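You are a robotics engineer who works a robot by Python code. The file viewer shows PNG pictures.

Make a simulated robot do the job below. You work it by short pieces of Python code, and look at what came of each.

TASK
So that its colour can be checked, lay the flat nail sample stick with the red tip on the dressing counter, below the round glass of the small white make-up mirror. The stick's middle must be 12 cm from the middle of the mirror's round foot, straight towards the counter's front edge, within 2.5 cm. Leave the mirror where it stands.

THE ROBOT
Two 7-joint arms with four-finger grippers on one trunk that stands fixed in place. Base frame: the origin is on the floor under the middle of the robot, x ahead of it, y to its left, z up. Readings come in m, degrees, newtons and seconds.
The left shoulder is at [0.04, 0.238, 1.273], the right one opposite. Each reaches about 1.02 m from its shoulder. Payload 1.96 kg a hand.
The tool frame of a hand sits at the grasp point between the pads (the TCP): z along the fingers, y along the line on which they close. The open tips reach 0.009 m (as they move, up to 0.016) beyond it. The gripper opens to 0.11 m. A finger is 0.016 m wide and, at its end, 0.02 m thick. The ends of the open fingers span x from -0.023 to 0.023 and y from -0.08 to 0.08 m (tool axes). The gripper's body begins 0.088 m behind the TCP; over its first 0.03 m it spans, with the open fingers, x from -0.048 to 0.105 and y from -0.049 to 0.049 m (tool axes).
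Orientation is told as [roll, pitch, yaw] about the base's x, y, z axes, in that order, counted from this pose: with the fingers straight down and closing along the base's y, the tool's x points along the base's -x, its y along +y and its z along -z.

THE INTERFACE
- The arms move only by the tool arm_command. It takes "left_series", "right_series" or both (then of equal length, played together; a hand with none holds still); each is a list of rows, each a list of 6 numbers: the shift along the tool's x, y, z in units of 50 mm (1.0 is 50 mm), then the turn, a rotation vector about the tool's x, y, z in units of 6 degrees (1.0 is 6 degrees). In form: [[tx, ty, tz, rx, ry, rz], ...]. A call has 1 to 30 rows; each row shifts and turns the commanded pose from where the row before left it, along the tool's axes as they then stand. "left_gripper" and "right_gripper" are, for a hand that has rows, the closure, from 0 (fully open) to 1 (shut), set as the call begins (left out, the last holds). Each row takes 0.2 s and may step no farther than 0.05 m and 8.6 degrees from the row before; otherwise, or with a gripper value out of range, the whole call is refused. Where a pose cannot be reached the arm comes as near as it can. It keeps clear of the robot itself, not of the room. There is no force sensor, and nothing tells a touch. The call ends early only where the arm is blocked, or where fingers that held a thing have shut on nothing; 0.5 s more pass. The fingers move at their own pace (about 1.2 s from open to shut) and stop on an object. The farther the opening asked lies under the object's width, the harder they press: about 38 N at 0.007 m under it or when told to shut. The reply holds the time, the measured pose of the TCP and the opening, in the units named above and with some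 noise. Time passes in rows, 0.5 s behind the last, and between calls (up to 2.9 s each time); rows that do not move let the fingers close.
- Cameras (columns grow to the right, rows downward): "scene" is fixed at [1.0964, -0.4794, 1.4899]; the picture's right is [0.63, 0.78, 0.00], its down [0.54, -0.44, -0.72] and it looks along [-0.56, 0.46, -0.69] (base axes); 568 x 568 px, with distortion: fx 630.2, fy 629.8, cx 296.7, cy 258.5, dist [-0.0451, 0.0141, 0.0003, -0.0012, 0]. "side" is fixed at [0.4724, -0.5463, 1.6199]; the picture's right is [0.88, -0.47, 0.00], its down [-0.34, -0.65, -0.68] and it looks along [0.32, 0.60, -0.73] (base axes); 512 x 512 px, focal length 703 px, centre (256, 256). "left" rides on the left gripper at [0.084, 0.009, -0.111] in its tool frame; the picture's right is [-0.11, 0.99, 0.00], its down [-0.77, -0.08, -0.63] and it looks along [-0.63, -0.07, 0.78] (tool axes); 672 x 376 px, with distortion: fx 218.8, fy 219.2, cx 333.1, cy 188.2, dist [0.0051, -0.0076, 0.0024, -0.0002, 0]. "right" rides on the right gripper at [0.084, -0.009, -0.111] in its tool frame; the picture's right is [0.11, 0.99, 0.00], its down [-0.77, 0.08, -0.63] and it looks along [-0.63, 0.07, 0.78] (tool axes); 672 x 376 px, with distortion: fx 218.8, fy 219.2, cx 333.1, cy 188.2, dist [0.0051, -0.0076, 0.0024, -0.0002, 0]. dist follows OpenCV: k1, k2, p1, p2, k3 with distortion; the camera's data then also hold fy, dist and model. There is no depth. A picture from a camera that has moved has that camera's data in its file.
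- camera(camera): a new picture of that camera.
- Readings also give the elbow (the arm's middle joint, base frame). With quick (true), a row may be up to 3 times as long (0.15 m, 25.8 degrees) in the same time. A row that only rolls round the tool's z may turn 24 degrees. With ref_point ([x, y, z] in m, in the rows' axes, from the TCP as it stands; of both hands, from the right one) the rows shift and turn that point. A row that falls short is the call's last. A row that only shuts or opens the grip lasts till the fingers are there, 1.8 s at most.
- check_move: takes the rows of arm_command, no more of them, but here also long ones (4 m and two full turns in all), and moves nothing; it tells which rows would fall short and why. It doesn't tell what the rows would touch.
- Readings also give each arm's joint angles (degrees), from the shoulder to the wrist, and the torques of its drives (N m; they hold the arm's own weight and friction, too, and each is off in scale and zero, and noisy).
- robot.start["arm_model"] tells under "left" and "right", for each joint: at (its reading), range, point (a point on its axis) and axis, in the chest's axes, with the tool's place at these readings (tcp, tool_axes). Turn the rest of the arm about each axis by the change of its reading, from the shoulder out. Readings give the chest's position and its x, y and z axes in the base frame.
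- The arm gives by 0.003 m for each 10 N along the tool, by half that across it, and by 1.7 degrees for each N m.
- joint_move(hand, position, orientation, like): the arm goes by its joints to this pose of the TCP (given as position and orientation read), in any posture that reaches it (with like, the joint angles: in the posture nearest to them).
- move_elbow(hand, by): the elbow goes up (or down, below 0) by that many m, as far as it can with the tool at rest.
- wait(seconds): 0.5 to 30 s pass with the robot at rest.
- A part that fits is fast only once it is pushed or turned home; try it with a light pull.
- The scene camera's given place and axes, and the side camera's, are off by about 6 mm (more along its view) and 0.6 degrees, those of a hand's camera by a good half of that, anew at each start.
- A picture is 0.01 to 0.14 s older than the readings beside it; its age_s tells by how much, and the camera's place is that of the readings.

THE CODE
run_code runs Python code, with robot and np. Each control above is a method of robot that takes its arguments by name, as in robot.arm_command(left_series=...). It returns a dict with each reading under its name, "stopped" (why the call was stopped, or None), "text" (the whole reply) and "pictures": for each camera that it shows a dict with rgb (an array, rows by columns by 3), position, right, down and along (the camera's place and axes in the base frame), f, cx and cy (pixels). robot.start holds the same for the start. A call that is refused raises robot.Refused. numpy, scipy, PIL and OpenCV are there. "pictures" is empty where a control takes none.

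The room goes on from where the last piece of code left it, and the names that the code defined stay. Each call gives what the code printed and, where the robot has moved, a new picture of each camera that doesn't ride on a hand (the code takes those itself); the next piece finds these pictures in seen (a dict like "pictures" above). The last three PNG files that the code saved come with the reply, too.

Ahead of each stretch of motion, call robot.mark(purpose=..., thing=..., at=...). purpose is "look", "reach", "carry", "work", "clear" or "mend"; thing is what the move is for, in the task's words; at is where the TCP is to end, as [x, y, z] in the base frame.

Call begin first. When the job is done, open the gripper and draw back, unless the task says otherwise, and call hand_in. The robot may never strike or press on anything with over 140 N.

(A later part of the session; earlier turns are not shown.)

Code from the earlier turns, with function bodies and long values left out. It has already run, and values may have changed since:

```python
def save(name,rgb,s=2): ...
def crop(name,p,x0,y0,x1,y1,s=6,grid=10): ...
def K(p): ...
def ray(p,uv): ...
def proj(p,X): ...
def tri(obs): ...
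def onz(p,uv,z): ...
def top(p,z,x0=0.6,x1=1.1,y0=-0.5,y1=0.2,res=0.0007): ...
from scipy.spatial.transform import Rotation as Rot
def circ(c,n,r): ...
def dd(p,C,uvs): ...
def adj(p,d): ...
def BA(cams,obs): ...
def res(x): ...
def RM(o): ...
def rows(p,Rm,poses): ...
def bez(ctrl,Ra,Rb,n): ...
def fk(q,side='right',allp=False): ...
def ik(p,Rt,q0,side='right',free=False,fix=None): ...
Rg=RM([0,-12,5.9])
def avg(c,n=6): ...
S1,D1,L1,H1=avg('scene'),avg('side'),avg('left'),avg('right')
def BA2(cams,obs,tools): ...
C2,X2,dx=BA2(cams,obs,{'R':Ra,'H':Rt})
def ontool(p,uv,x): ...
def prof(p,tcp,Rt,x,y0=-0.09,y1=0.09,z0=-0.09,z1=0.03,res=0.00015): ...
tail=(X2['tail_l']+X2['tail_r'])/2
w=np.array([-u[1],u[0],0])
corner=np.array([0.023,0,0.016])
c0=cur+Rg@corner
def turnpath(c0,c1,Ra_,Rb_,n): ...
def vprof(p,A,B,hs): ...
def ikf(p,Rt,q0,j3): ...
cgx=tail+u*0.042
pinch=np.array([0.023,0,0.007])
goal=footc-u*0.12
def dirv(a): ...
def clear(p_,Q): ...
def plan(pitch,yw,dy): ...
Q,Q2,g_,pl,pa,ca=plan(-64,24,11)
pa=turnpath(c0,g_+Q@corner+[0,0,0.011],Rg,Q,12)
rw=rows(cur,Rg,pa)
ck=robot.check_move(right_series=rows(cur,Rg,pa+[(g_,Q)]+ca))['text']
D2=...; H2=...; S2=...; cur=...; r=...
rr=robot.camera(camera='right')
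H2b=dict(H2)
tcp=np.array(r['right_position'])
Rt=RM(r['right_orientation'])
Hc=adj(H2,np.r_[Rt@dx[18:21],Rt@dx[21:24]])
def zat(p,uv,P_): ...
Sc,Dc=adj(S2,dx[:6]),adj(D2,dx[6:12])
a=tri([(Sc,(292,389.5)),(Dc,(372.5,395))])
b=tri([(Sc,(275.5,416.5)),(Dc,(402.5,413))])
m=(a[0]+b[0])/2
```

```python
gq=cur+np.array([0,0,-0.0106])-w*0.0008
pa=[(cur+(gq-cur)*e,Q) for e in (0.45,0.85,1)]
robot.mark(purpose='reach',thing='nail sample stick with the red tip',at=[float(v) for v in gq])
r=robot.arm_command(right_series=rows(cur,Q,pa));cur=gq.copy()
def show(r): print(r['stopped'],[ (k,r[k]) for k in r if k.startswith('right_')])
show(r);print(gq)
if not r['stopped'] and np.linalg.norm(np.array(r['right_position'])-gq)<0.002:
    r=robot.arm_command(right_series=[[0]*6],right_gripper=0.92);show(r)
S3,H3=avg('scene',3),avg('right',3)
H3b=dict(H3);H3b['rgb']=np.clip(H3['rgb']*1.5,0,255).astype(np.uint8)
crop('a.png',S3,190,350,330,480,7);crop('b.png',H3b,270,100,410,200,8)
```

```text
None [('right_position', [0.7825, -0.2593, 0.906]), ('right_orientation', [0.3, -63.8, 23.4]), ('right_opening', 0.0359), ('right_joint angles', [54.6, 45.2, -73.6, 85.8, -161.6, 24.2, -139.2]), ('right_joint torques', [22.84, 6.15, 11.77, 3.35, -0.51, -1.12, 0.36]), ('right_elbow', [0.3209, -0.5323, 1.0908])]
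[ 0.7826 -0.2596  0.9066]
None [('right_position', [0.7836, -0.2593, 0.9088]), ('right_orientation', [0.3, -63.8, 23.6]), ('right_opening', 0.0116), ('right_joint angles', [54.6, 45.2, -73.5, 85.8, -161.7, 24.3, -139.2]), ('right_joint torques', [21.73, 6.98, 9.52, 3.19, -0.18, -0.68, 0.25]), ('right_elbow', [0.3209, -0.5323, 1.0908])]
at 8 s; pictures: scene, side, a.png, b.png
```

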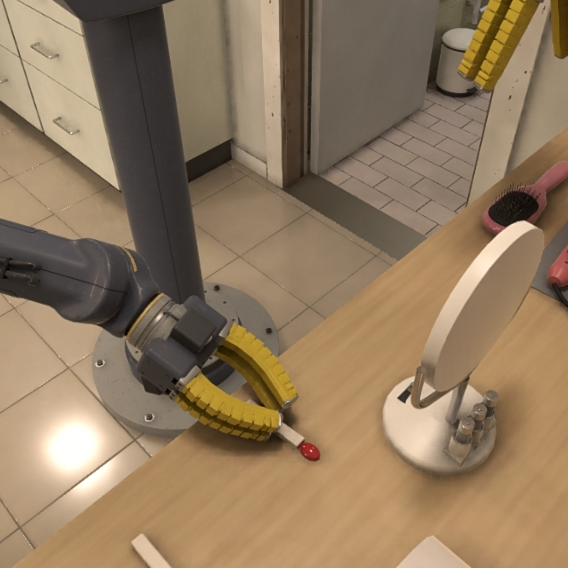

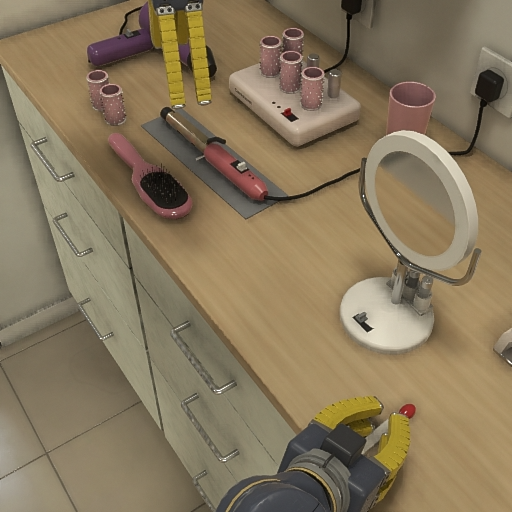

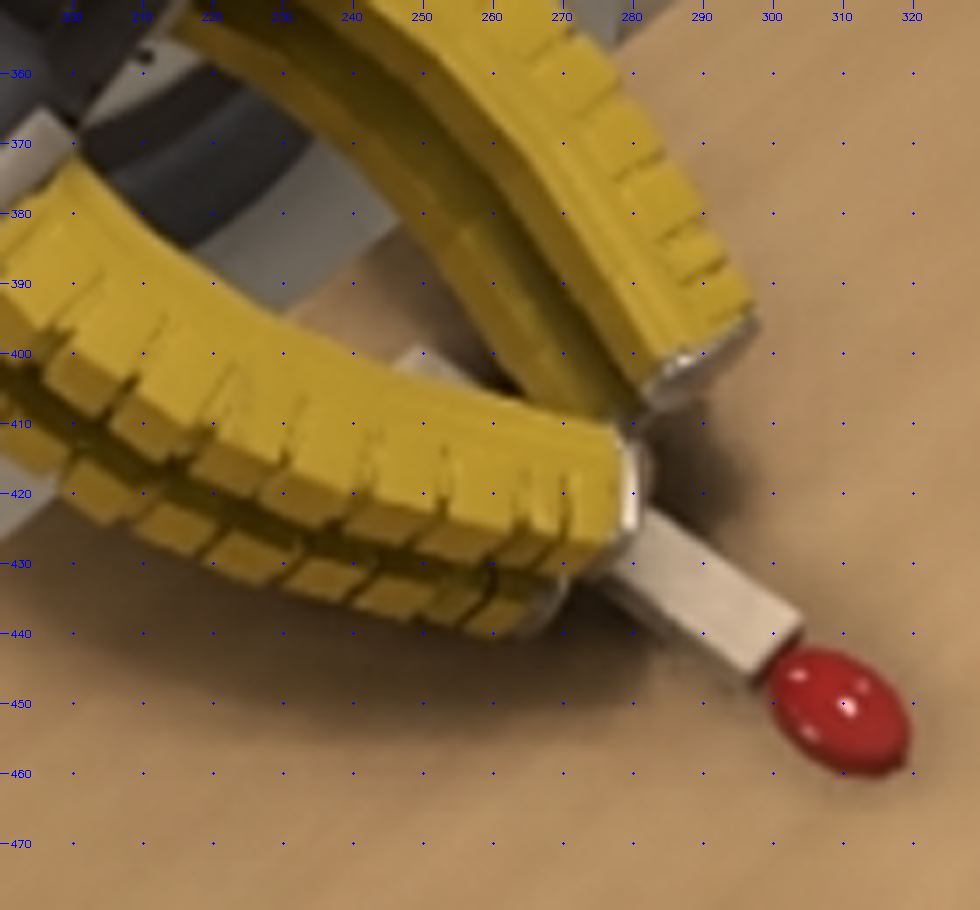

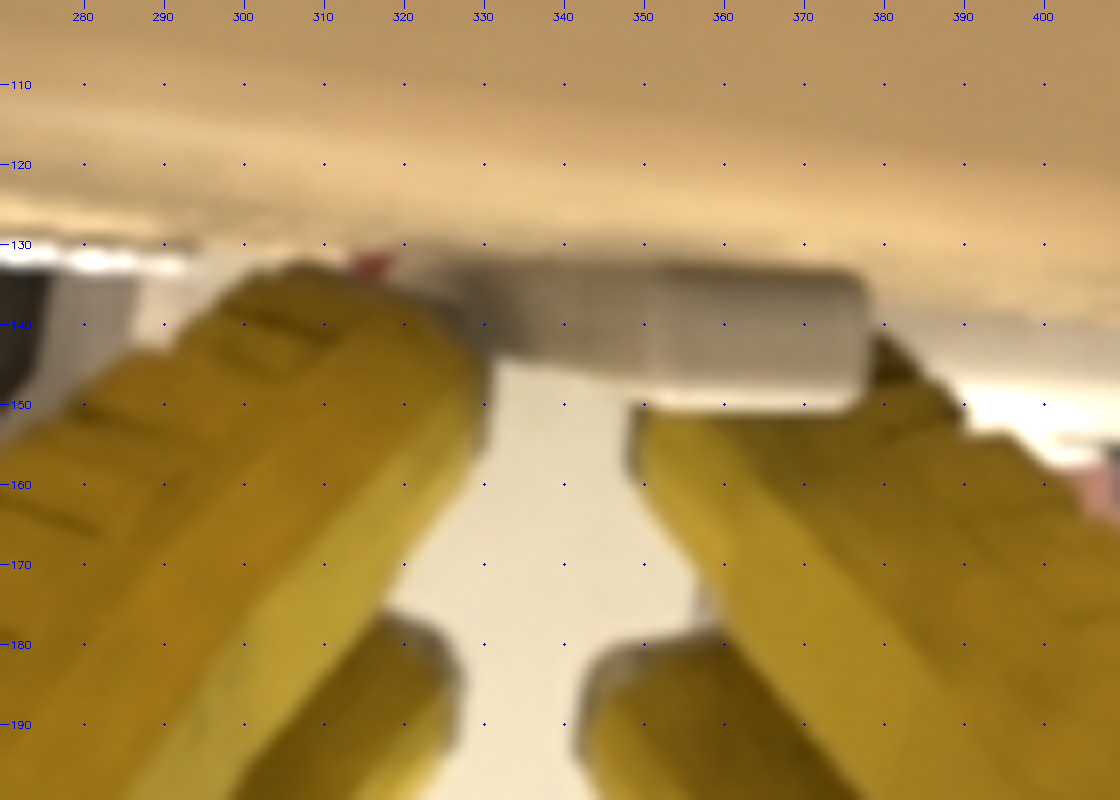

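```python
Sc=adj(S3,dx[:6]);zt=0.8846
hl,hr,tl=[onz(Sc,uv,zt) for uv in [(304.5,437.8),(296.7,446.2),(249.8,398.5)]]
ys=np.degrees(np.arctan2(*(hl-tl)[[1,0]]));hd=(hl+hr)/2;print(hl,hr,tl,ys,np.linalg.norm(hl-tl))
tip=onz(Sc,(318,457.5),0.8815);print('tip',tip,(tip-hd)@dirv(ys))
mid=hd+dirv(ys)*(0.025-0.0525);print('mid',mid)
print('cam',H3['position'],np.array(r['right_position'])+RM(r['right_orientation'])@np.array([0.084,-0.009,-0.111]))
tg=np.array(r['right_position']);Rgm=RM(r['right_orientation'])
dy=10;Rz=Rot.from_euler('z',dy,degrees=True).as_matrix();Q2=Rz@Q
pl=goal+Rz@(tg-mid);pl[2]=0.9085;print('place',pl,clear(pl,Q2))
up=cur+[-0.001,0.004,0.022]
pa=bez([cur,cur+[0,0,0.014],up],Q,Q,4)
ca=bez([up,up+[-0.006,0.04,0.02],pl+[0,0,0.045],pl],Q,Q2,11)
ck=robot.check_move(right_series=rows(cur,Q,pa+ca))['text'];print(ck)
robot.mark(purpose='carry',thing='nail sample stick with the red tip',at=[float(v) for v in pl])
r=robot.arm_command(right_series=rows(cur,Q,pa));cur=up.copy();show(r)
S4,H4=avg('scene',3),avg('right',3)
H4b=dict(H4);H4b['rgb']=np.clip(H4['rgb']*1.5,0,255).astype(np.uint8)
crop('a.png',S4,190,350,330,480,7);crop('b.png',H4b,270,80,410,200,8)
```

```text
[ 0.8217 -0.2416  0.8846] [ 0.8242 -0.2545  0.8846] [ 0.744  -0.2578  0.8846] 11.790919835428571 0.07938272860183482
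tip [ 0.8474 -0.2443  0.8815] 0.024674035317468954
mid [ 0.796  -0.2537  0.8846]
cam [ 0.663  -0.3228  0.8805] [ 0.6622 -0.3228  0.8824]
place [ 0.7677 -0.1335  0.9085] 0.012374477989003024
every row is in reach
None [('right_position', [0.7818, -0.2565, 0.929]), ('right_orientation', [0.3, -63.8, 23.4]), ('right_opening', 0.0092), ('right_joint angles', [56.4, 46.1, -74.0, 88.3, -161.1, 26.8, -139.6]), ('right_joint torques', [22.74, 5.93, 11.81, 3.51, -0.51, -0.97, 0.34]), ('right_elbow', [0.3192, -0.5349, 1.1002])]
at 10 s; pictures: scene, side, a.png, b.png
```

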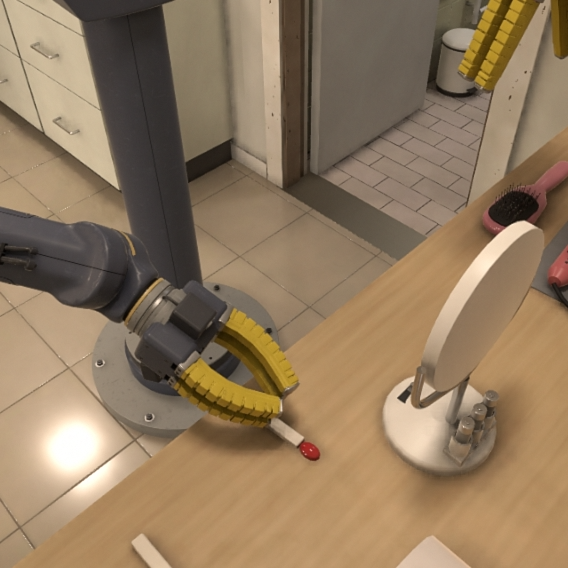

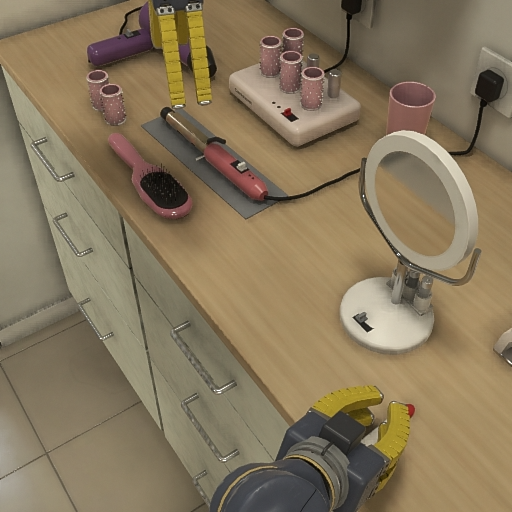

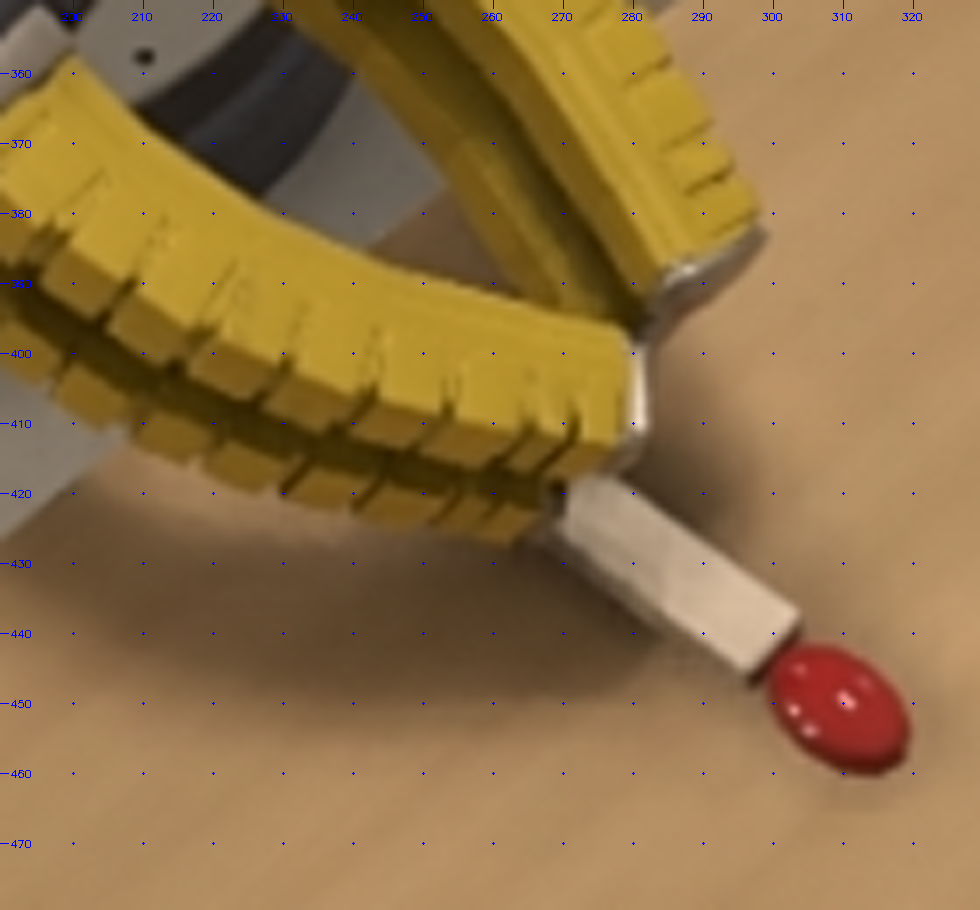

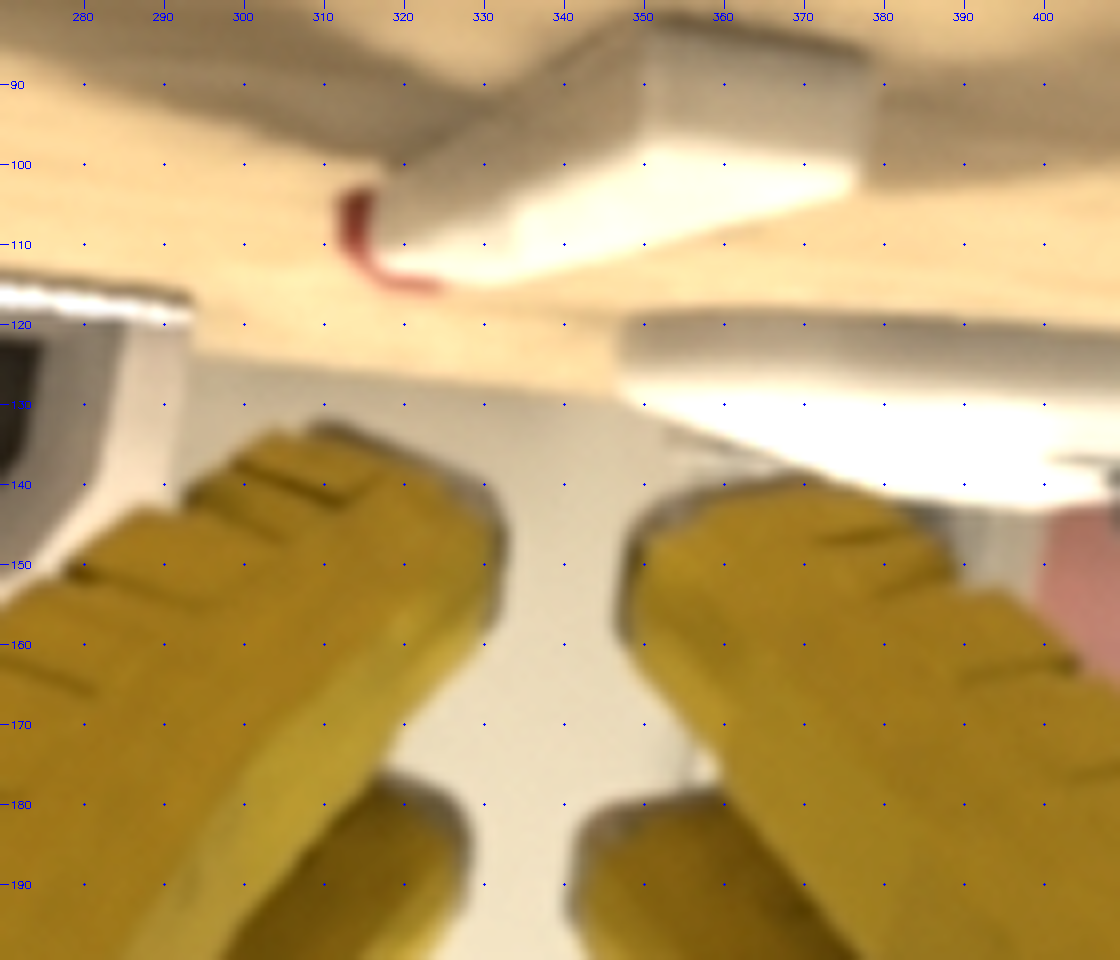

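```python
Rt=RM(r['right_orientation'])
hc=lambda H:adj(H,np.r_[Rt@dx[18:21],Rt@dx[21:24]])
tr_=tl-dirv(ys+90)*0.014
for nm,H,l in [('H3',H3,[((353,132.3),tr_),((352,148),tr_),((377.5,133.7),tl),((377,149.5),tl),((318,131.3),hr)]),('H4',H4,[((352,81),tr_),((351,96.7),tr_),((378.5,85.7),tl),((377,101.5),tl),((317,102.3),hr),((316,111),hr)])]:
    print(nm,H['position'],H['along'],[zat(hc(H),uv,P_).round(4) for uv,P_ in l])
# far feature: lamp's front corner
for H,uv in [(H2,(294,127.5)),(H3,(293,132.7)),(H4,(293.5,119))]: print(zat(hc(H),uv,np.array([0.98,-0.23,0.88])))
tcp=np.array(r['right_position'])
prof(hc(H4),tcp,Rt,0.023,-0.05,0.05,-0.04,0.03,0.0001).save('a.png');prof(adj(S4,dx[:6]),tcp,Rt,-0.023,-0.06,0.06,-0.09,0.03,0.00013).save('b.png')
D4=avg('side');prof(adj(D4,dx[6:12]),tcp,Rt,-0.023,-0.06,0.06,-0.09,0.03,0.00013).save('c.png')
```

```text
H3 [ 0.663  -0.3228  0.8805] [0.8629 0.4552 0.2197] [array([ 0.7467, -0.2713,  0.8798]), array([ 0.7465, -0.271 ,  0.8867]), array([ 0.745 , -0.2591,  0.8793]), array([ 0.7445, -0.2585,  0.8865]), array([ 0.8247, -0.2557,  0.8795])]
H4 [ 0.6592 -0.3193  0.902 ] [0.8638 0.4545 0.2176] [array([ 0.7457, -0.2695,  0.8799]), array([ 0.7455, -0.2693,  0.8862]), array([ 0.7434, -0.257 ,  0.8799]), array([ 0.7432, -0.2568,  0.8865]), array([ 0.8239, -0.2537,  0.8791]), array([ 0.824 , -0.254 ,  0.8855])]
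[ 0.9792 -0.2272  0.8852]
[ 0.98   -0.2301  0.8823]
[ 0.9789 -0.2264  0.8838]
at 10 s; pictures: a.png, b.png, c.png
```

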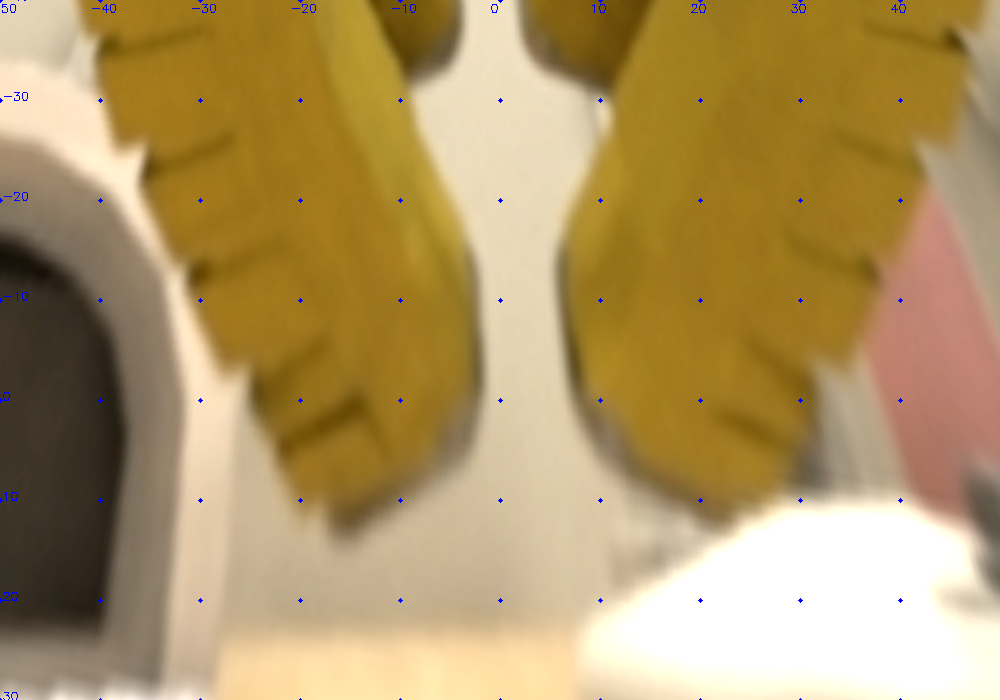

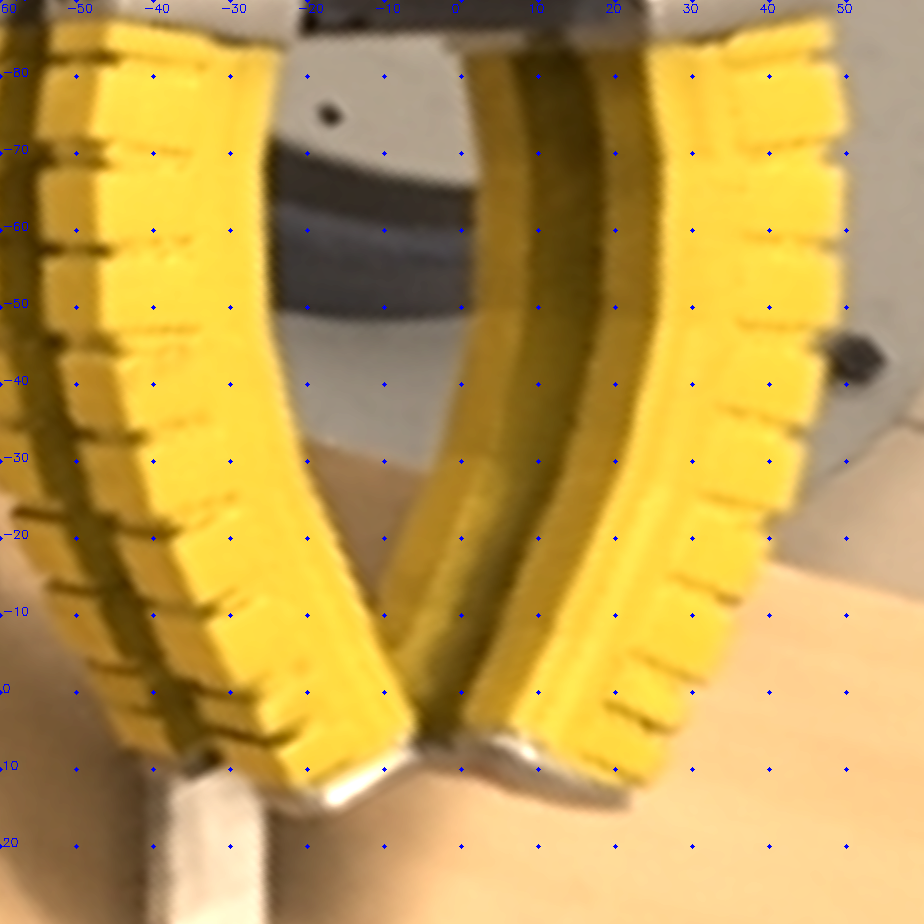

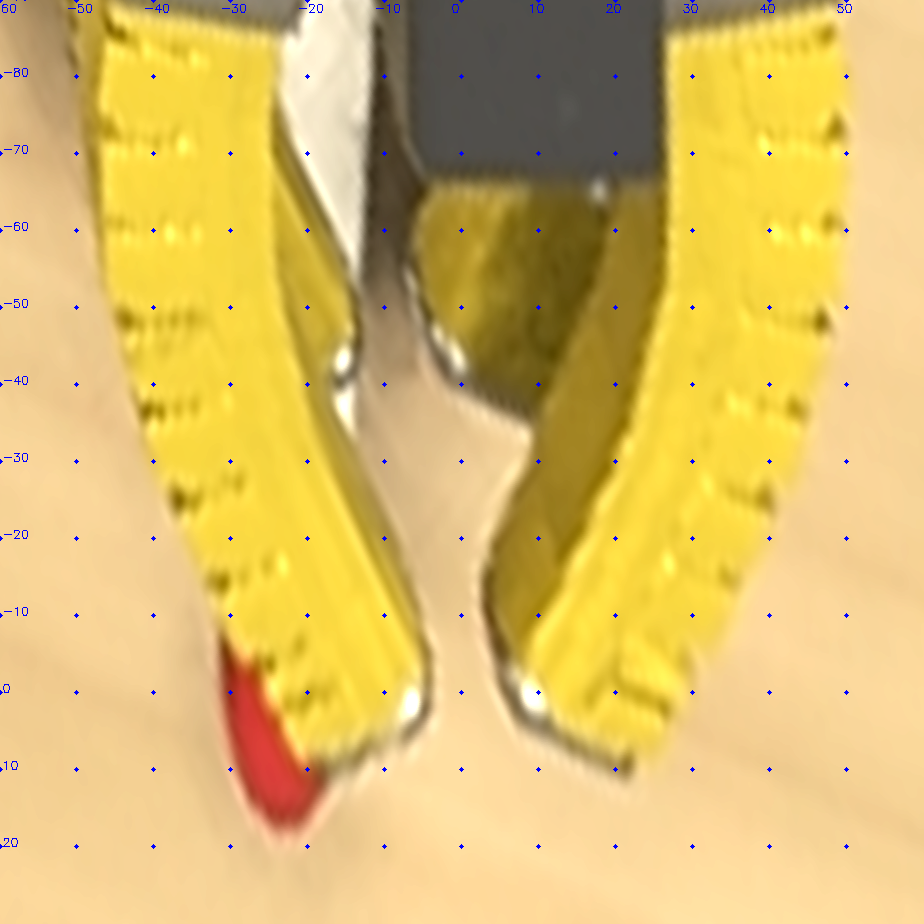

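```python
L4=avg('left')
crop('a.png',L4,0,40,200,220,6);crop('b.png',S1,150,240,320,400,6)
c0=cur+Q@corner
for nm,cc,dy in [('grasp',cgx,0),('place',cgx+[-0.018,0.125,0],10)]:
  for pitch in [-74,-79,-84]:
    for yw in [22,27,32,37]:
        Qx=RM([0,pitch,yw+dy]);out=[]
        for j3 in [-70,-55,-45,-35,-25]:
            q,e=ikf(cc-Qx@corner,Qx,np.array([45,40,j3,87,-165,22,-145.]),j3);out.append(tuple(int(v) for v in q[4:].round()))
        print(nm,pitch,yw+dy,out)
```

```text
grasp -74 22 [(-199, 19, -104), (-177, 19, -135), (-163, 21, -157), (-152, 25, -176), (-146, 30, -193)]
grasp -74 27 [(-192, 10, -107), (-152, 12, -157), (-137, 17, -180), (-131, 23, -196), (-130, 30, -209)]
grasp -74 32 [(-145, 2, -152), (-107, 11, -202), (-108, 17, -210), (-111, 25, -217), (-116, 33, -224)]
grasp -74 37 [(-211, -8, -81), (-73, 16, -239), (-86, 22, -235), (-96, 29, -235), (-105, 37, -238)]
grasp -79 22 [(-224, 19, -81), (-200, 14, -111), (-175, 13, -142), (-153, 16, -172), (-141, 22, -195)]
grasp -79 27 [(-238, 11, -63), (-180, 5, -126), (-134, 9, -181), (-121, 15, -203), (-119, 23, -216)]
grasp -79 32 [(-113, -6, -180), (-419, 5, 113), (-84, 11, -232), (-94, 19, -232), (-102, 27, -235)]
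grasp -79 37 [(-166, -12, -125), (-215, -14, -83), (-64, 19, -256), (-79, 25, -250), (-92, 33, -249)]
grasp -84 22 [(-248, 21, -60), (-236, 13, -75), (-210, 8, -105), (-156, 8, -166), (-129, 13, -204)]
grasp -84 27 [(-81, -16, -208), (-90, -6, -212), (-67, 1, -245), (-93, 9, -229), (-100, 17, -233)]
grasp -84 32 [(-117, -14, -173), (-166, -8, -135), (-213, -10, -93), (-239, -16, -70), (-84, 23, -252)]
grasp -84 37 [(-147, -18, -141), (-185, -17, -112), (-209, -19, -92), (-60, 24, -269), (-76, 31, -263)]
place -74 32 [(-188, 19, -121), (-165, 21, -154), (-154, 25, -174), (-148, 30, -191), (-145, 37, -205)]
place -74 37 [(-170, 11, -135), (-140, 17, -177), (-133, 23, -194), (-131, 30, -207), (-133, 38, -218)]
place -74 42 [(-117, 7, -186), (-110, 17, -207), (-112, 24, -215), (-116, 32, -222), (-122, 41, -230)]
place -74 47 [(-238, -11, -57), (-87, 21, -233), (-96, 28, -234), (-105, 36, -236), (-113, 45, -241)]
place -79 32 [(-212, 16, -97), (-178, 14, -139), (-155, 16, -169), (-142, 22, -193), (-137, 29, -210)]
place -79 37 [(-214, 7, -90), (-139, 9, -175), (-124, 15, -200), (-121, 23, -214), (-122, 31, -225)]
place -79 42 [(-172, -2, -127), (-86, 11, -229), (-96, 18, -229), (-103, 26, -233), (-110, 35, -238)]
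place -79 47 [(-196, -11, -100), (-64, 18, -255), (-80, 24, -249), (-92, 32, -247), (-102, 40, -249)]
place -84 32 [(-242, 17, -69), (-212, 9, -104), (-161, 8, -161), (-132, 13, -200), (-124, 21, -219)]
place -84 37 [(93, 10, -400), (-120, 0, -191), (-97, 8, -224), (-102, 16, -230), (-107, 25, -237)]
place -84 42 [(-136, -10, -161), (-212, -9, -94), (-241, -15, -69), (-84, 22, -250), (-96, 31, -250)]
place -84 47 [(-167, -16, -127), (-208, -18, -93), (-59, 23, -269), (-76, 30, -262), (-89, 38, -260)]
at 10 s; pictures: a.png, b.png
```

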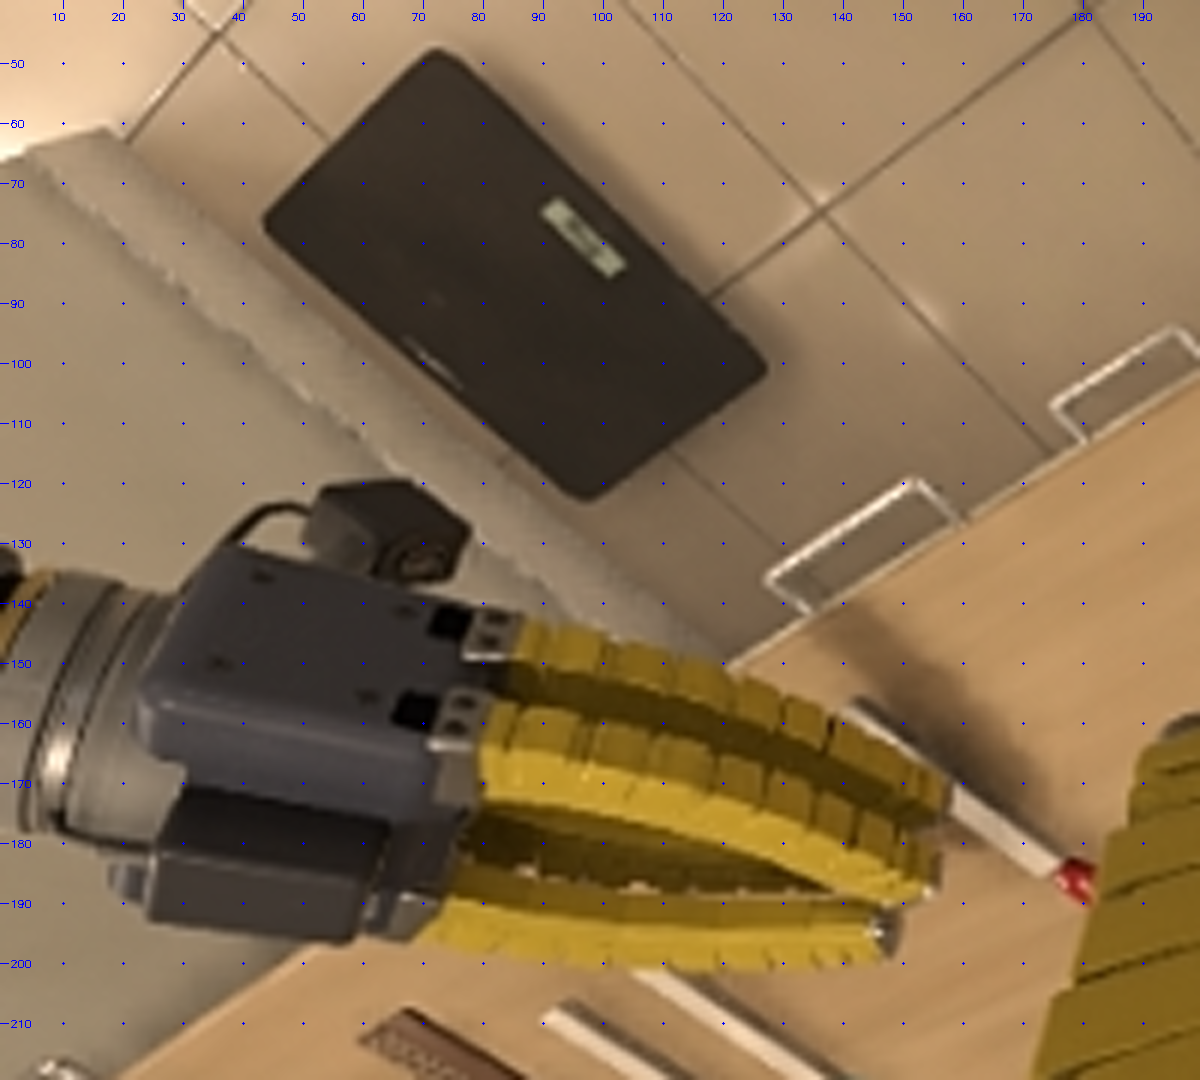

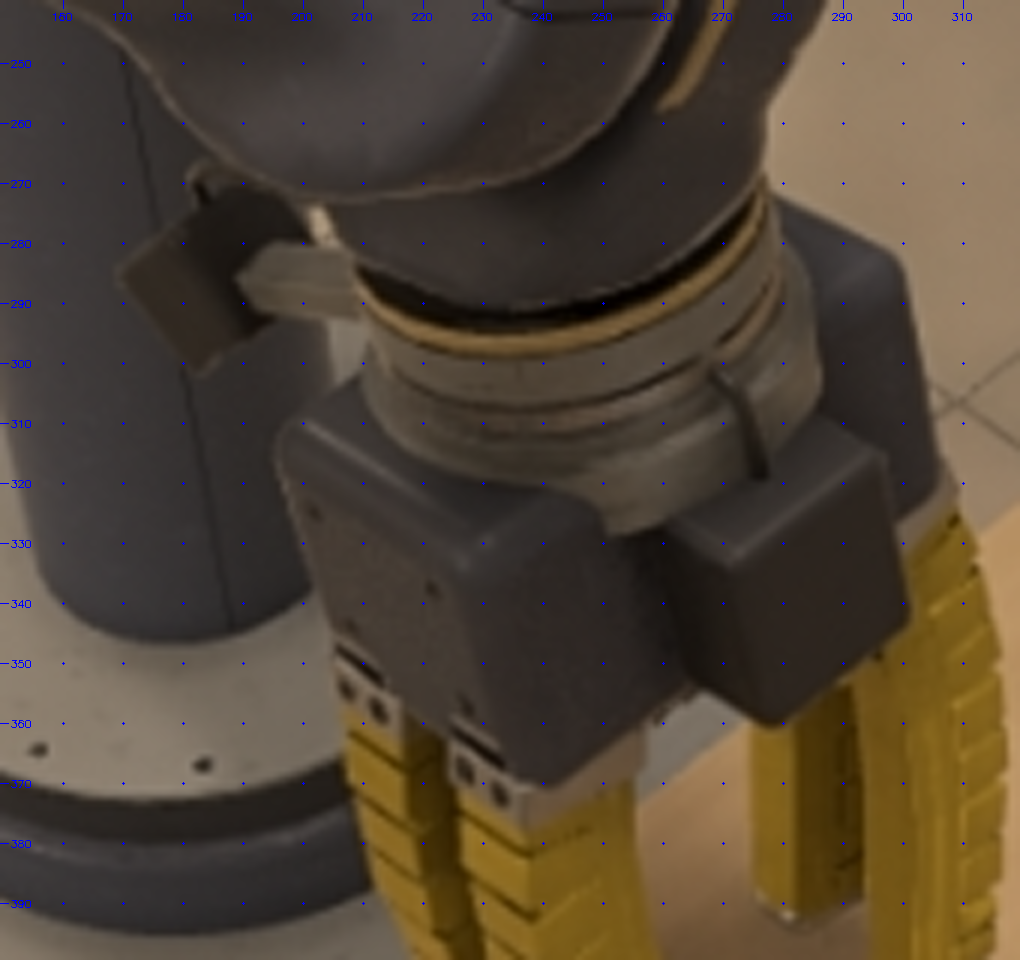

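```python
box=np.array([[x,y,z] for x in (0.028,) for y in np.linspace(-0.05,0.05,11) for z in (-0.085,-0.10,-0.14)]+[[x,y,z] for x in np.linspace(0.07,0.115,20) for y in (-0.028,0.012) for z in (-0.098,-0.14)]+[[x,y,-0.125] for x in np.linspace(0.03,0.09,20) for y in (-0.028,0.012)])
pinch=np.array([0.023,0,0.006]);corner=np.array([0.023,0,0.015]);zc=0.878
us=dirv(ys);ws=dirv(ys+90);tail2=hd-us*0.0795
sg=0.042
def plan(pitch,yw,dy):
    Qn=RM([0,pitch,yw]);Q2=RM([0,pitch,yw+dy])
    g_=tail2+us*sg-ws*0.0016-Qn@pinch;g_[2]=zc-(Qn@corner)[2]
    pl=goal-dirv(ys+3+dy)*(0.0525-sg)-ws*0.0016-Q2@pinch;pl[2]=g_[2]
    pa=turnpath(cur+Q@corner,g_+Qn@corner+[0,0,0.008],Q,Qn,8)
    ca=bez([g_,g_+[0,0,0.045],pl+[0,0,0.045],pl],Qn,Q2,12)
    return Qn,Q2,g_,pl,pa,ca
for pitch in [-79,-82,-85]:
    for yw,dy in [(19,8),(21,7),(21,10),(23,5),(23,9),(25,9)]:
        Qn,Q2,g_,pl,pa,ca=plan(pitch,yw,dy)
        allp=pa+[(g_,Qn)]+ca
        print(pitch,yw,dy,round(min(clear(*a) for a in allp),3),robot.check_move(right_series=rows(cur,Q,allp))['text'][:230])
```

```text
-79 19 8 0.014 every row is in reach
-79 21 7 0.014 every row is in reach
-79 21 10 0.014 every row is in reach
-79 23 5 0.014 every row is in reach
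-79 23 9 0.014 every row is in reach
-79 25 9 0.014 every row is in reach
-82 19 8 0.009 every row is in reach
-82 21 7 0.009 every row is in reach
-82 21 10 0.009 every row is in reach
-82 23 5 0.009 every row is in reach
-82 23 9 0.009 every row is in reach
-82 25 9 0.009 every row is in reach
-85 19 8 0.004 every row is in reach
-85 21 7 0.004 every row is in reach
-85 21 10 0.004 every row is in reach
-85 23 5 0.004 every row is in reach
-85 23 9 0.004 every row is in reach
-85 25 9 0.004 every row is in reach
at 10 s; pictures: scene, side
```

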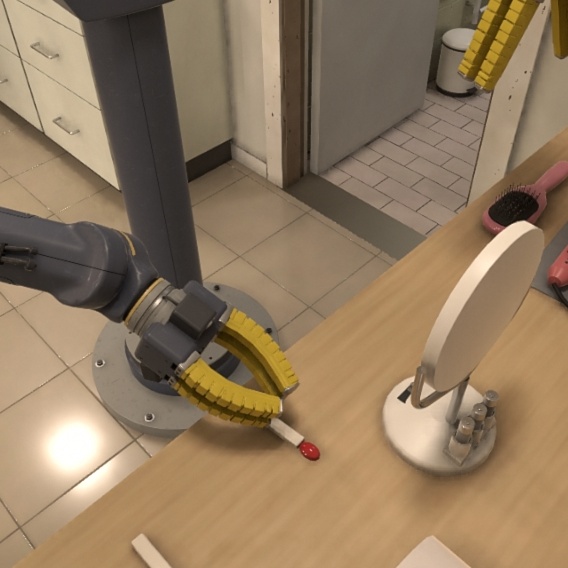

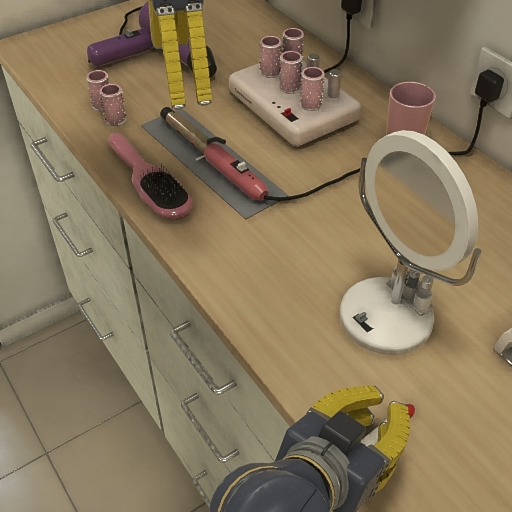

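```python
Qn,Q2,g_,pl,pa,ca=plan(-82,23,10)
robot.mark(purpose='mend',thing='nail sample stick with the red tip',at=[float(v) for v in g_])
r=robot.arm_command(right_series=rows(cur,Q,pa),right_gripper=0.70);cur=pa[-1][0].copy();Q=Qn;show(r);print(cur)
Rt=RM(r['right_orientation']);print('rot err world deg',np.degrees(Rot.from_matrix(Rt@Q.T).as_rotvec()),'tool y',Rt[:,1])
S5,D5,H5=avg('scene',3),avg('side',3),avg('right',3)
print('tcp from cam',H5['position']-Rt@np.array([0.084,-0.009,-0.111]))
crop('a.png',S5,190,350,330,480,7);save('b.png',H5['rgb']);crop('c.png',D5,290,370,440,512,7)
```

```text
None [('right_position', [0.7836, -0.2593, 0.9114]), ('right_orientation', [-0.1, -81.8, 23.3]), ('right_opening', 0.0342), ('right_joint angles', [32.7, 36.3, -42.2, 82.3, -164.8, 9.0, -152.3]), ('right_joint torques', [20.77, 8.22, 9.44, 7.16, -0.25, -1.33, 0.31]), ('right_elbow', [0.2607, -0.4833, 0.9744])]
[ 0.784  -0.2583  0.9109]
rot err world deg [-0.0916  0.1784  0.201 ] tool y [-0.394   0.9191 -0.0002]
tcp from cam [ 0.784  -0.2586  0.9122]
at 11 s; pictures: scene, side, a.png, b.png, c.png
```

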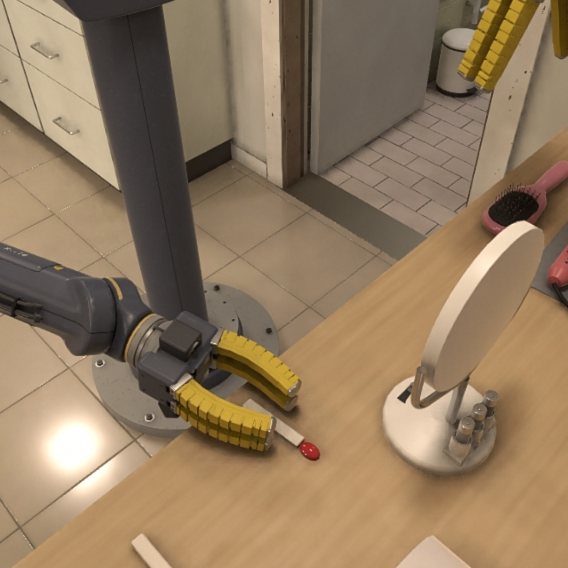

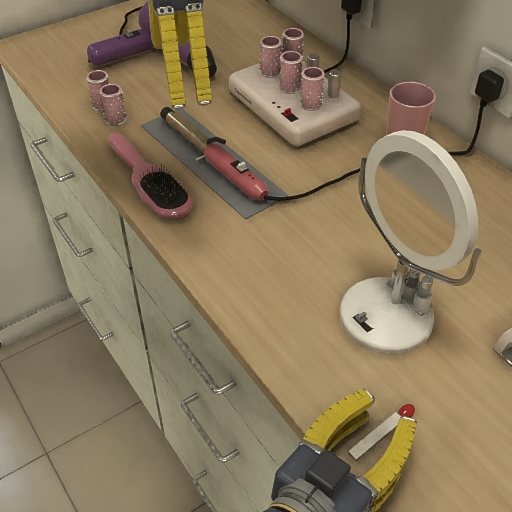

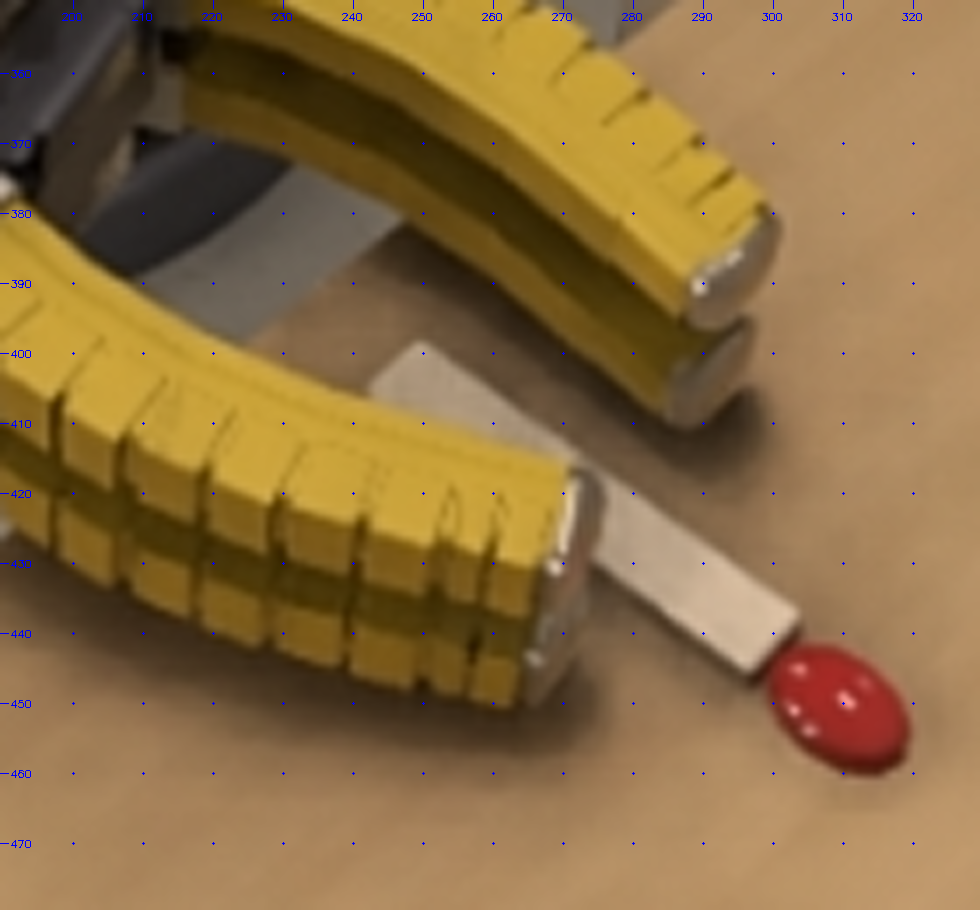

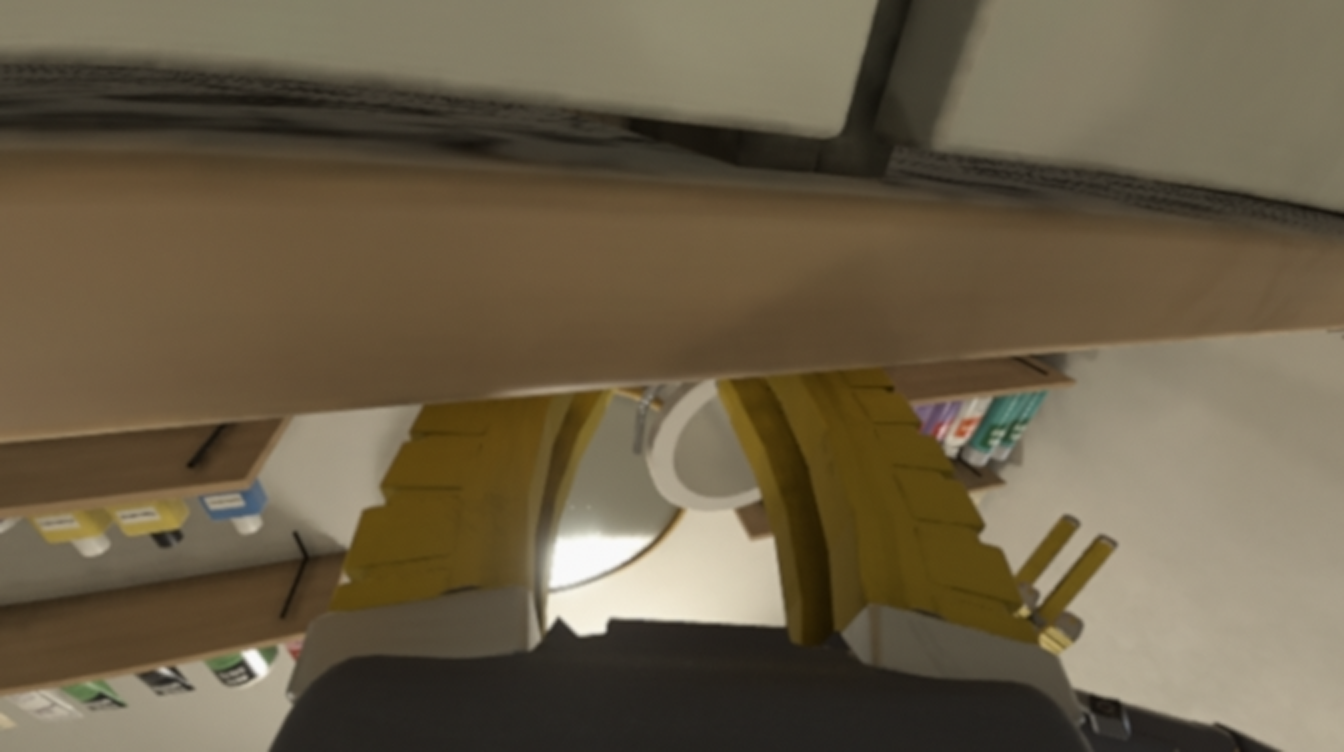

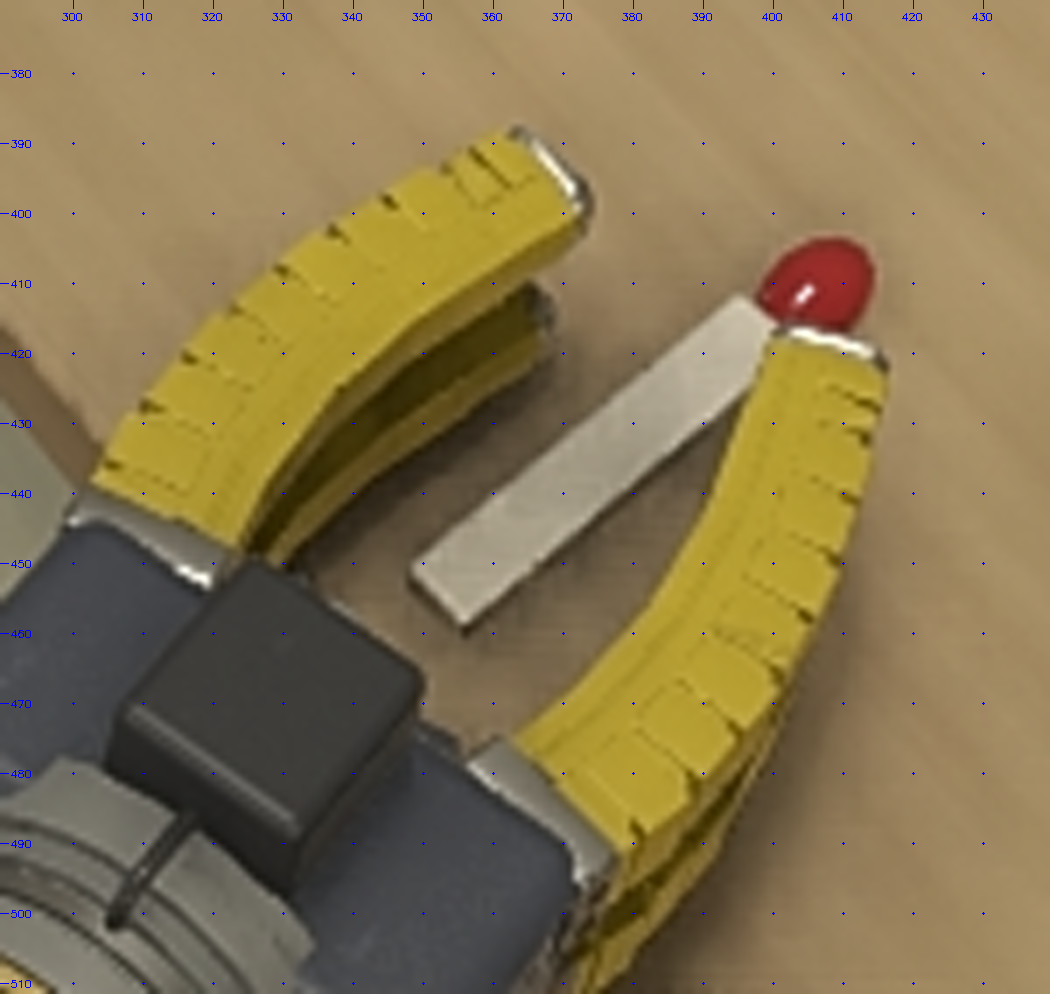

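```python
gq=cur+np.array([0,0,-0.0098])+ws*0.0005
pa=[(cur+(gq-cur)*e,Q) for e in (0.45,0.85,1)]
robot.mark(purpose='mend',thing='nail sample stick with the red tip',at=[float(v) for v in gq])
r=robot.arm_command(right_series=rows(cur,Q,pa));cur=gq.copy();show(r);print(gq)
if not r['stopped'] and r['right_position'][2]<0.904:
    r=robot.arm_command(right_series=[[0]*6],right_gripper=0.92);show(r)
S6,D6=avg('scene',3),avg('side',3)
crop('a.png',S6,190,350,330,480,7);crop('c.png',D6,290,370,440,512,7)
```

```text
None [('right_position', [0.785, -0.2569, 0.9047]), ('right_orientation', [-0.3, -82.3, 23.6]), ('right_opening', 0.0349), ('right_joint angles', [32.1, 35.4, -41.5, 81.1, -165.0, 7.5, -152.5]), ('right_joint torques', [16.58, 9.45, 6.85, 4.39, -0.12, -0.31, 0.33]), ('right_elbow', [0.2587, -0.4787, 0.9704])]
[ 0.7839 -0.2579  0.9011]
at 13 s; pictures: scene, side, a.png, c.png
```

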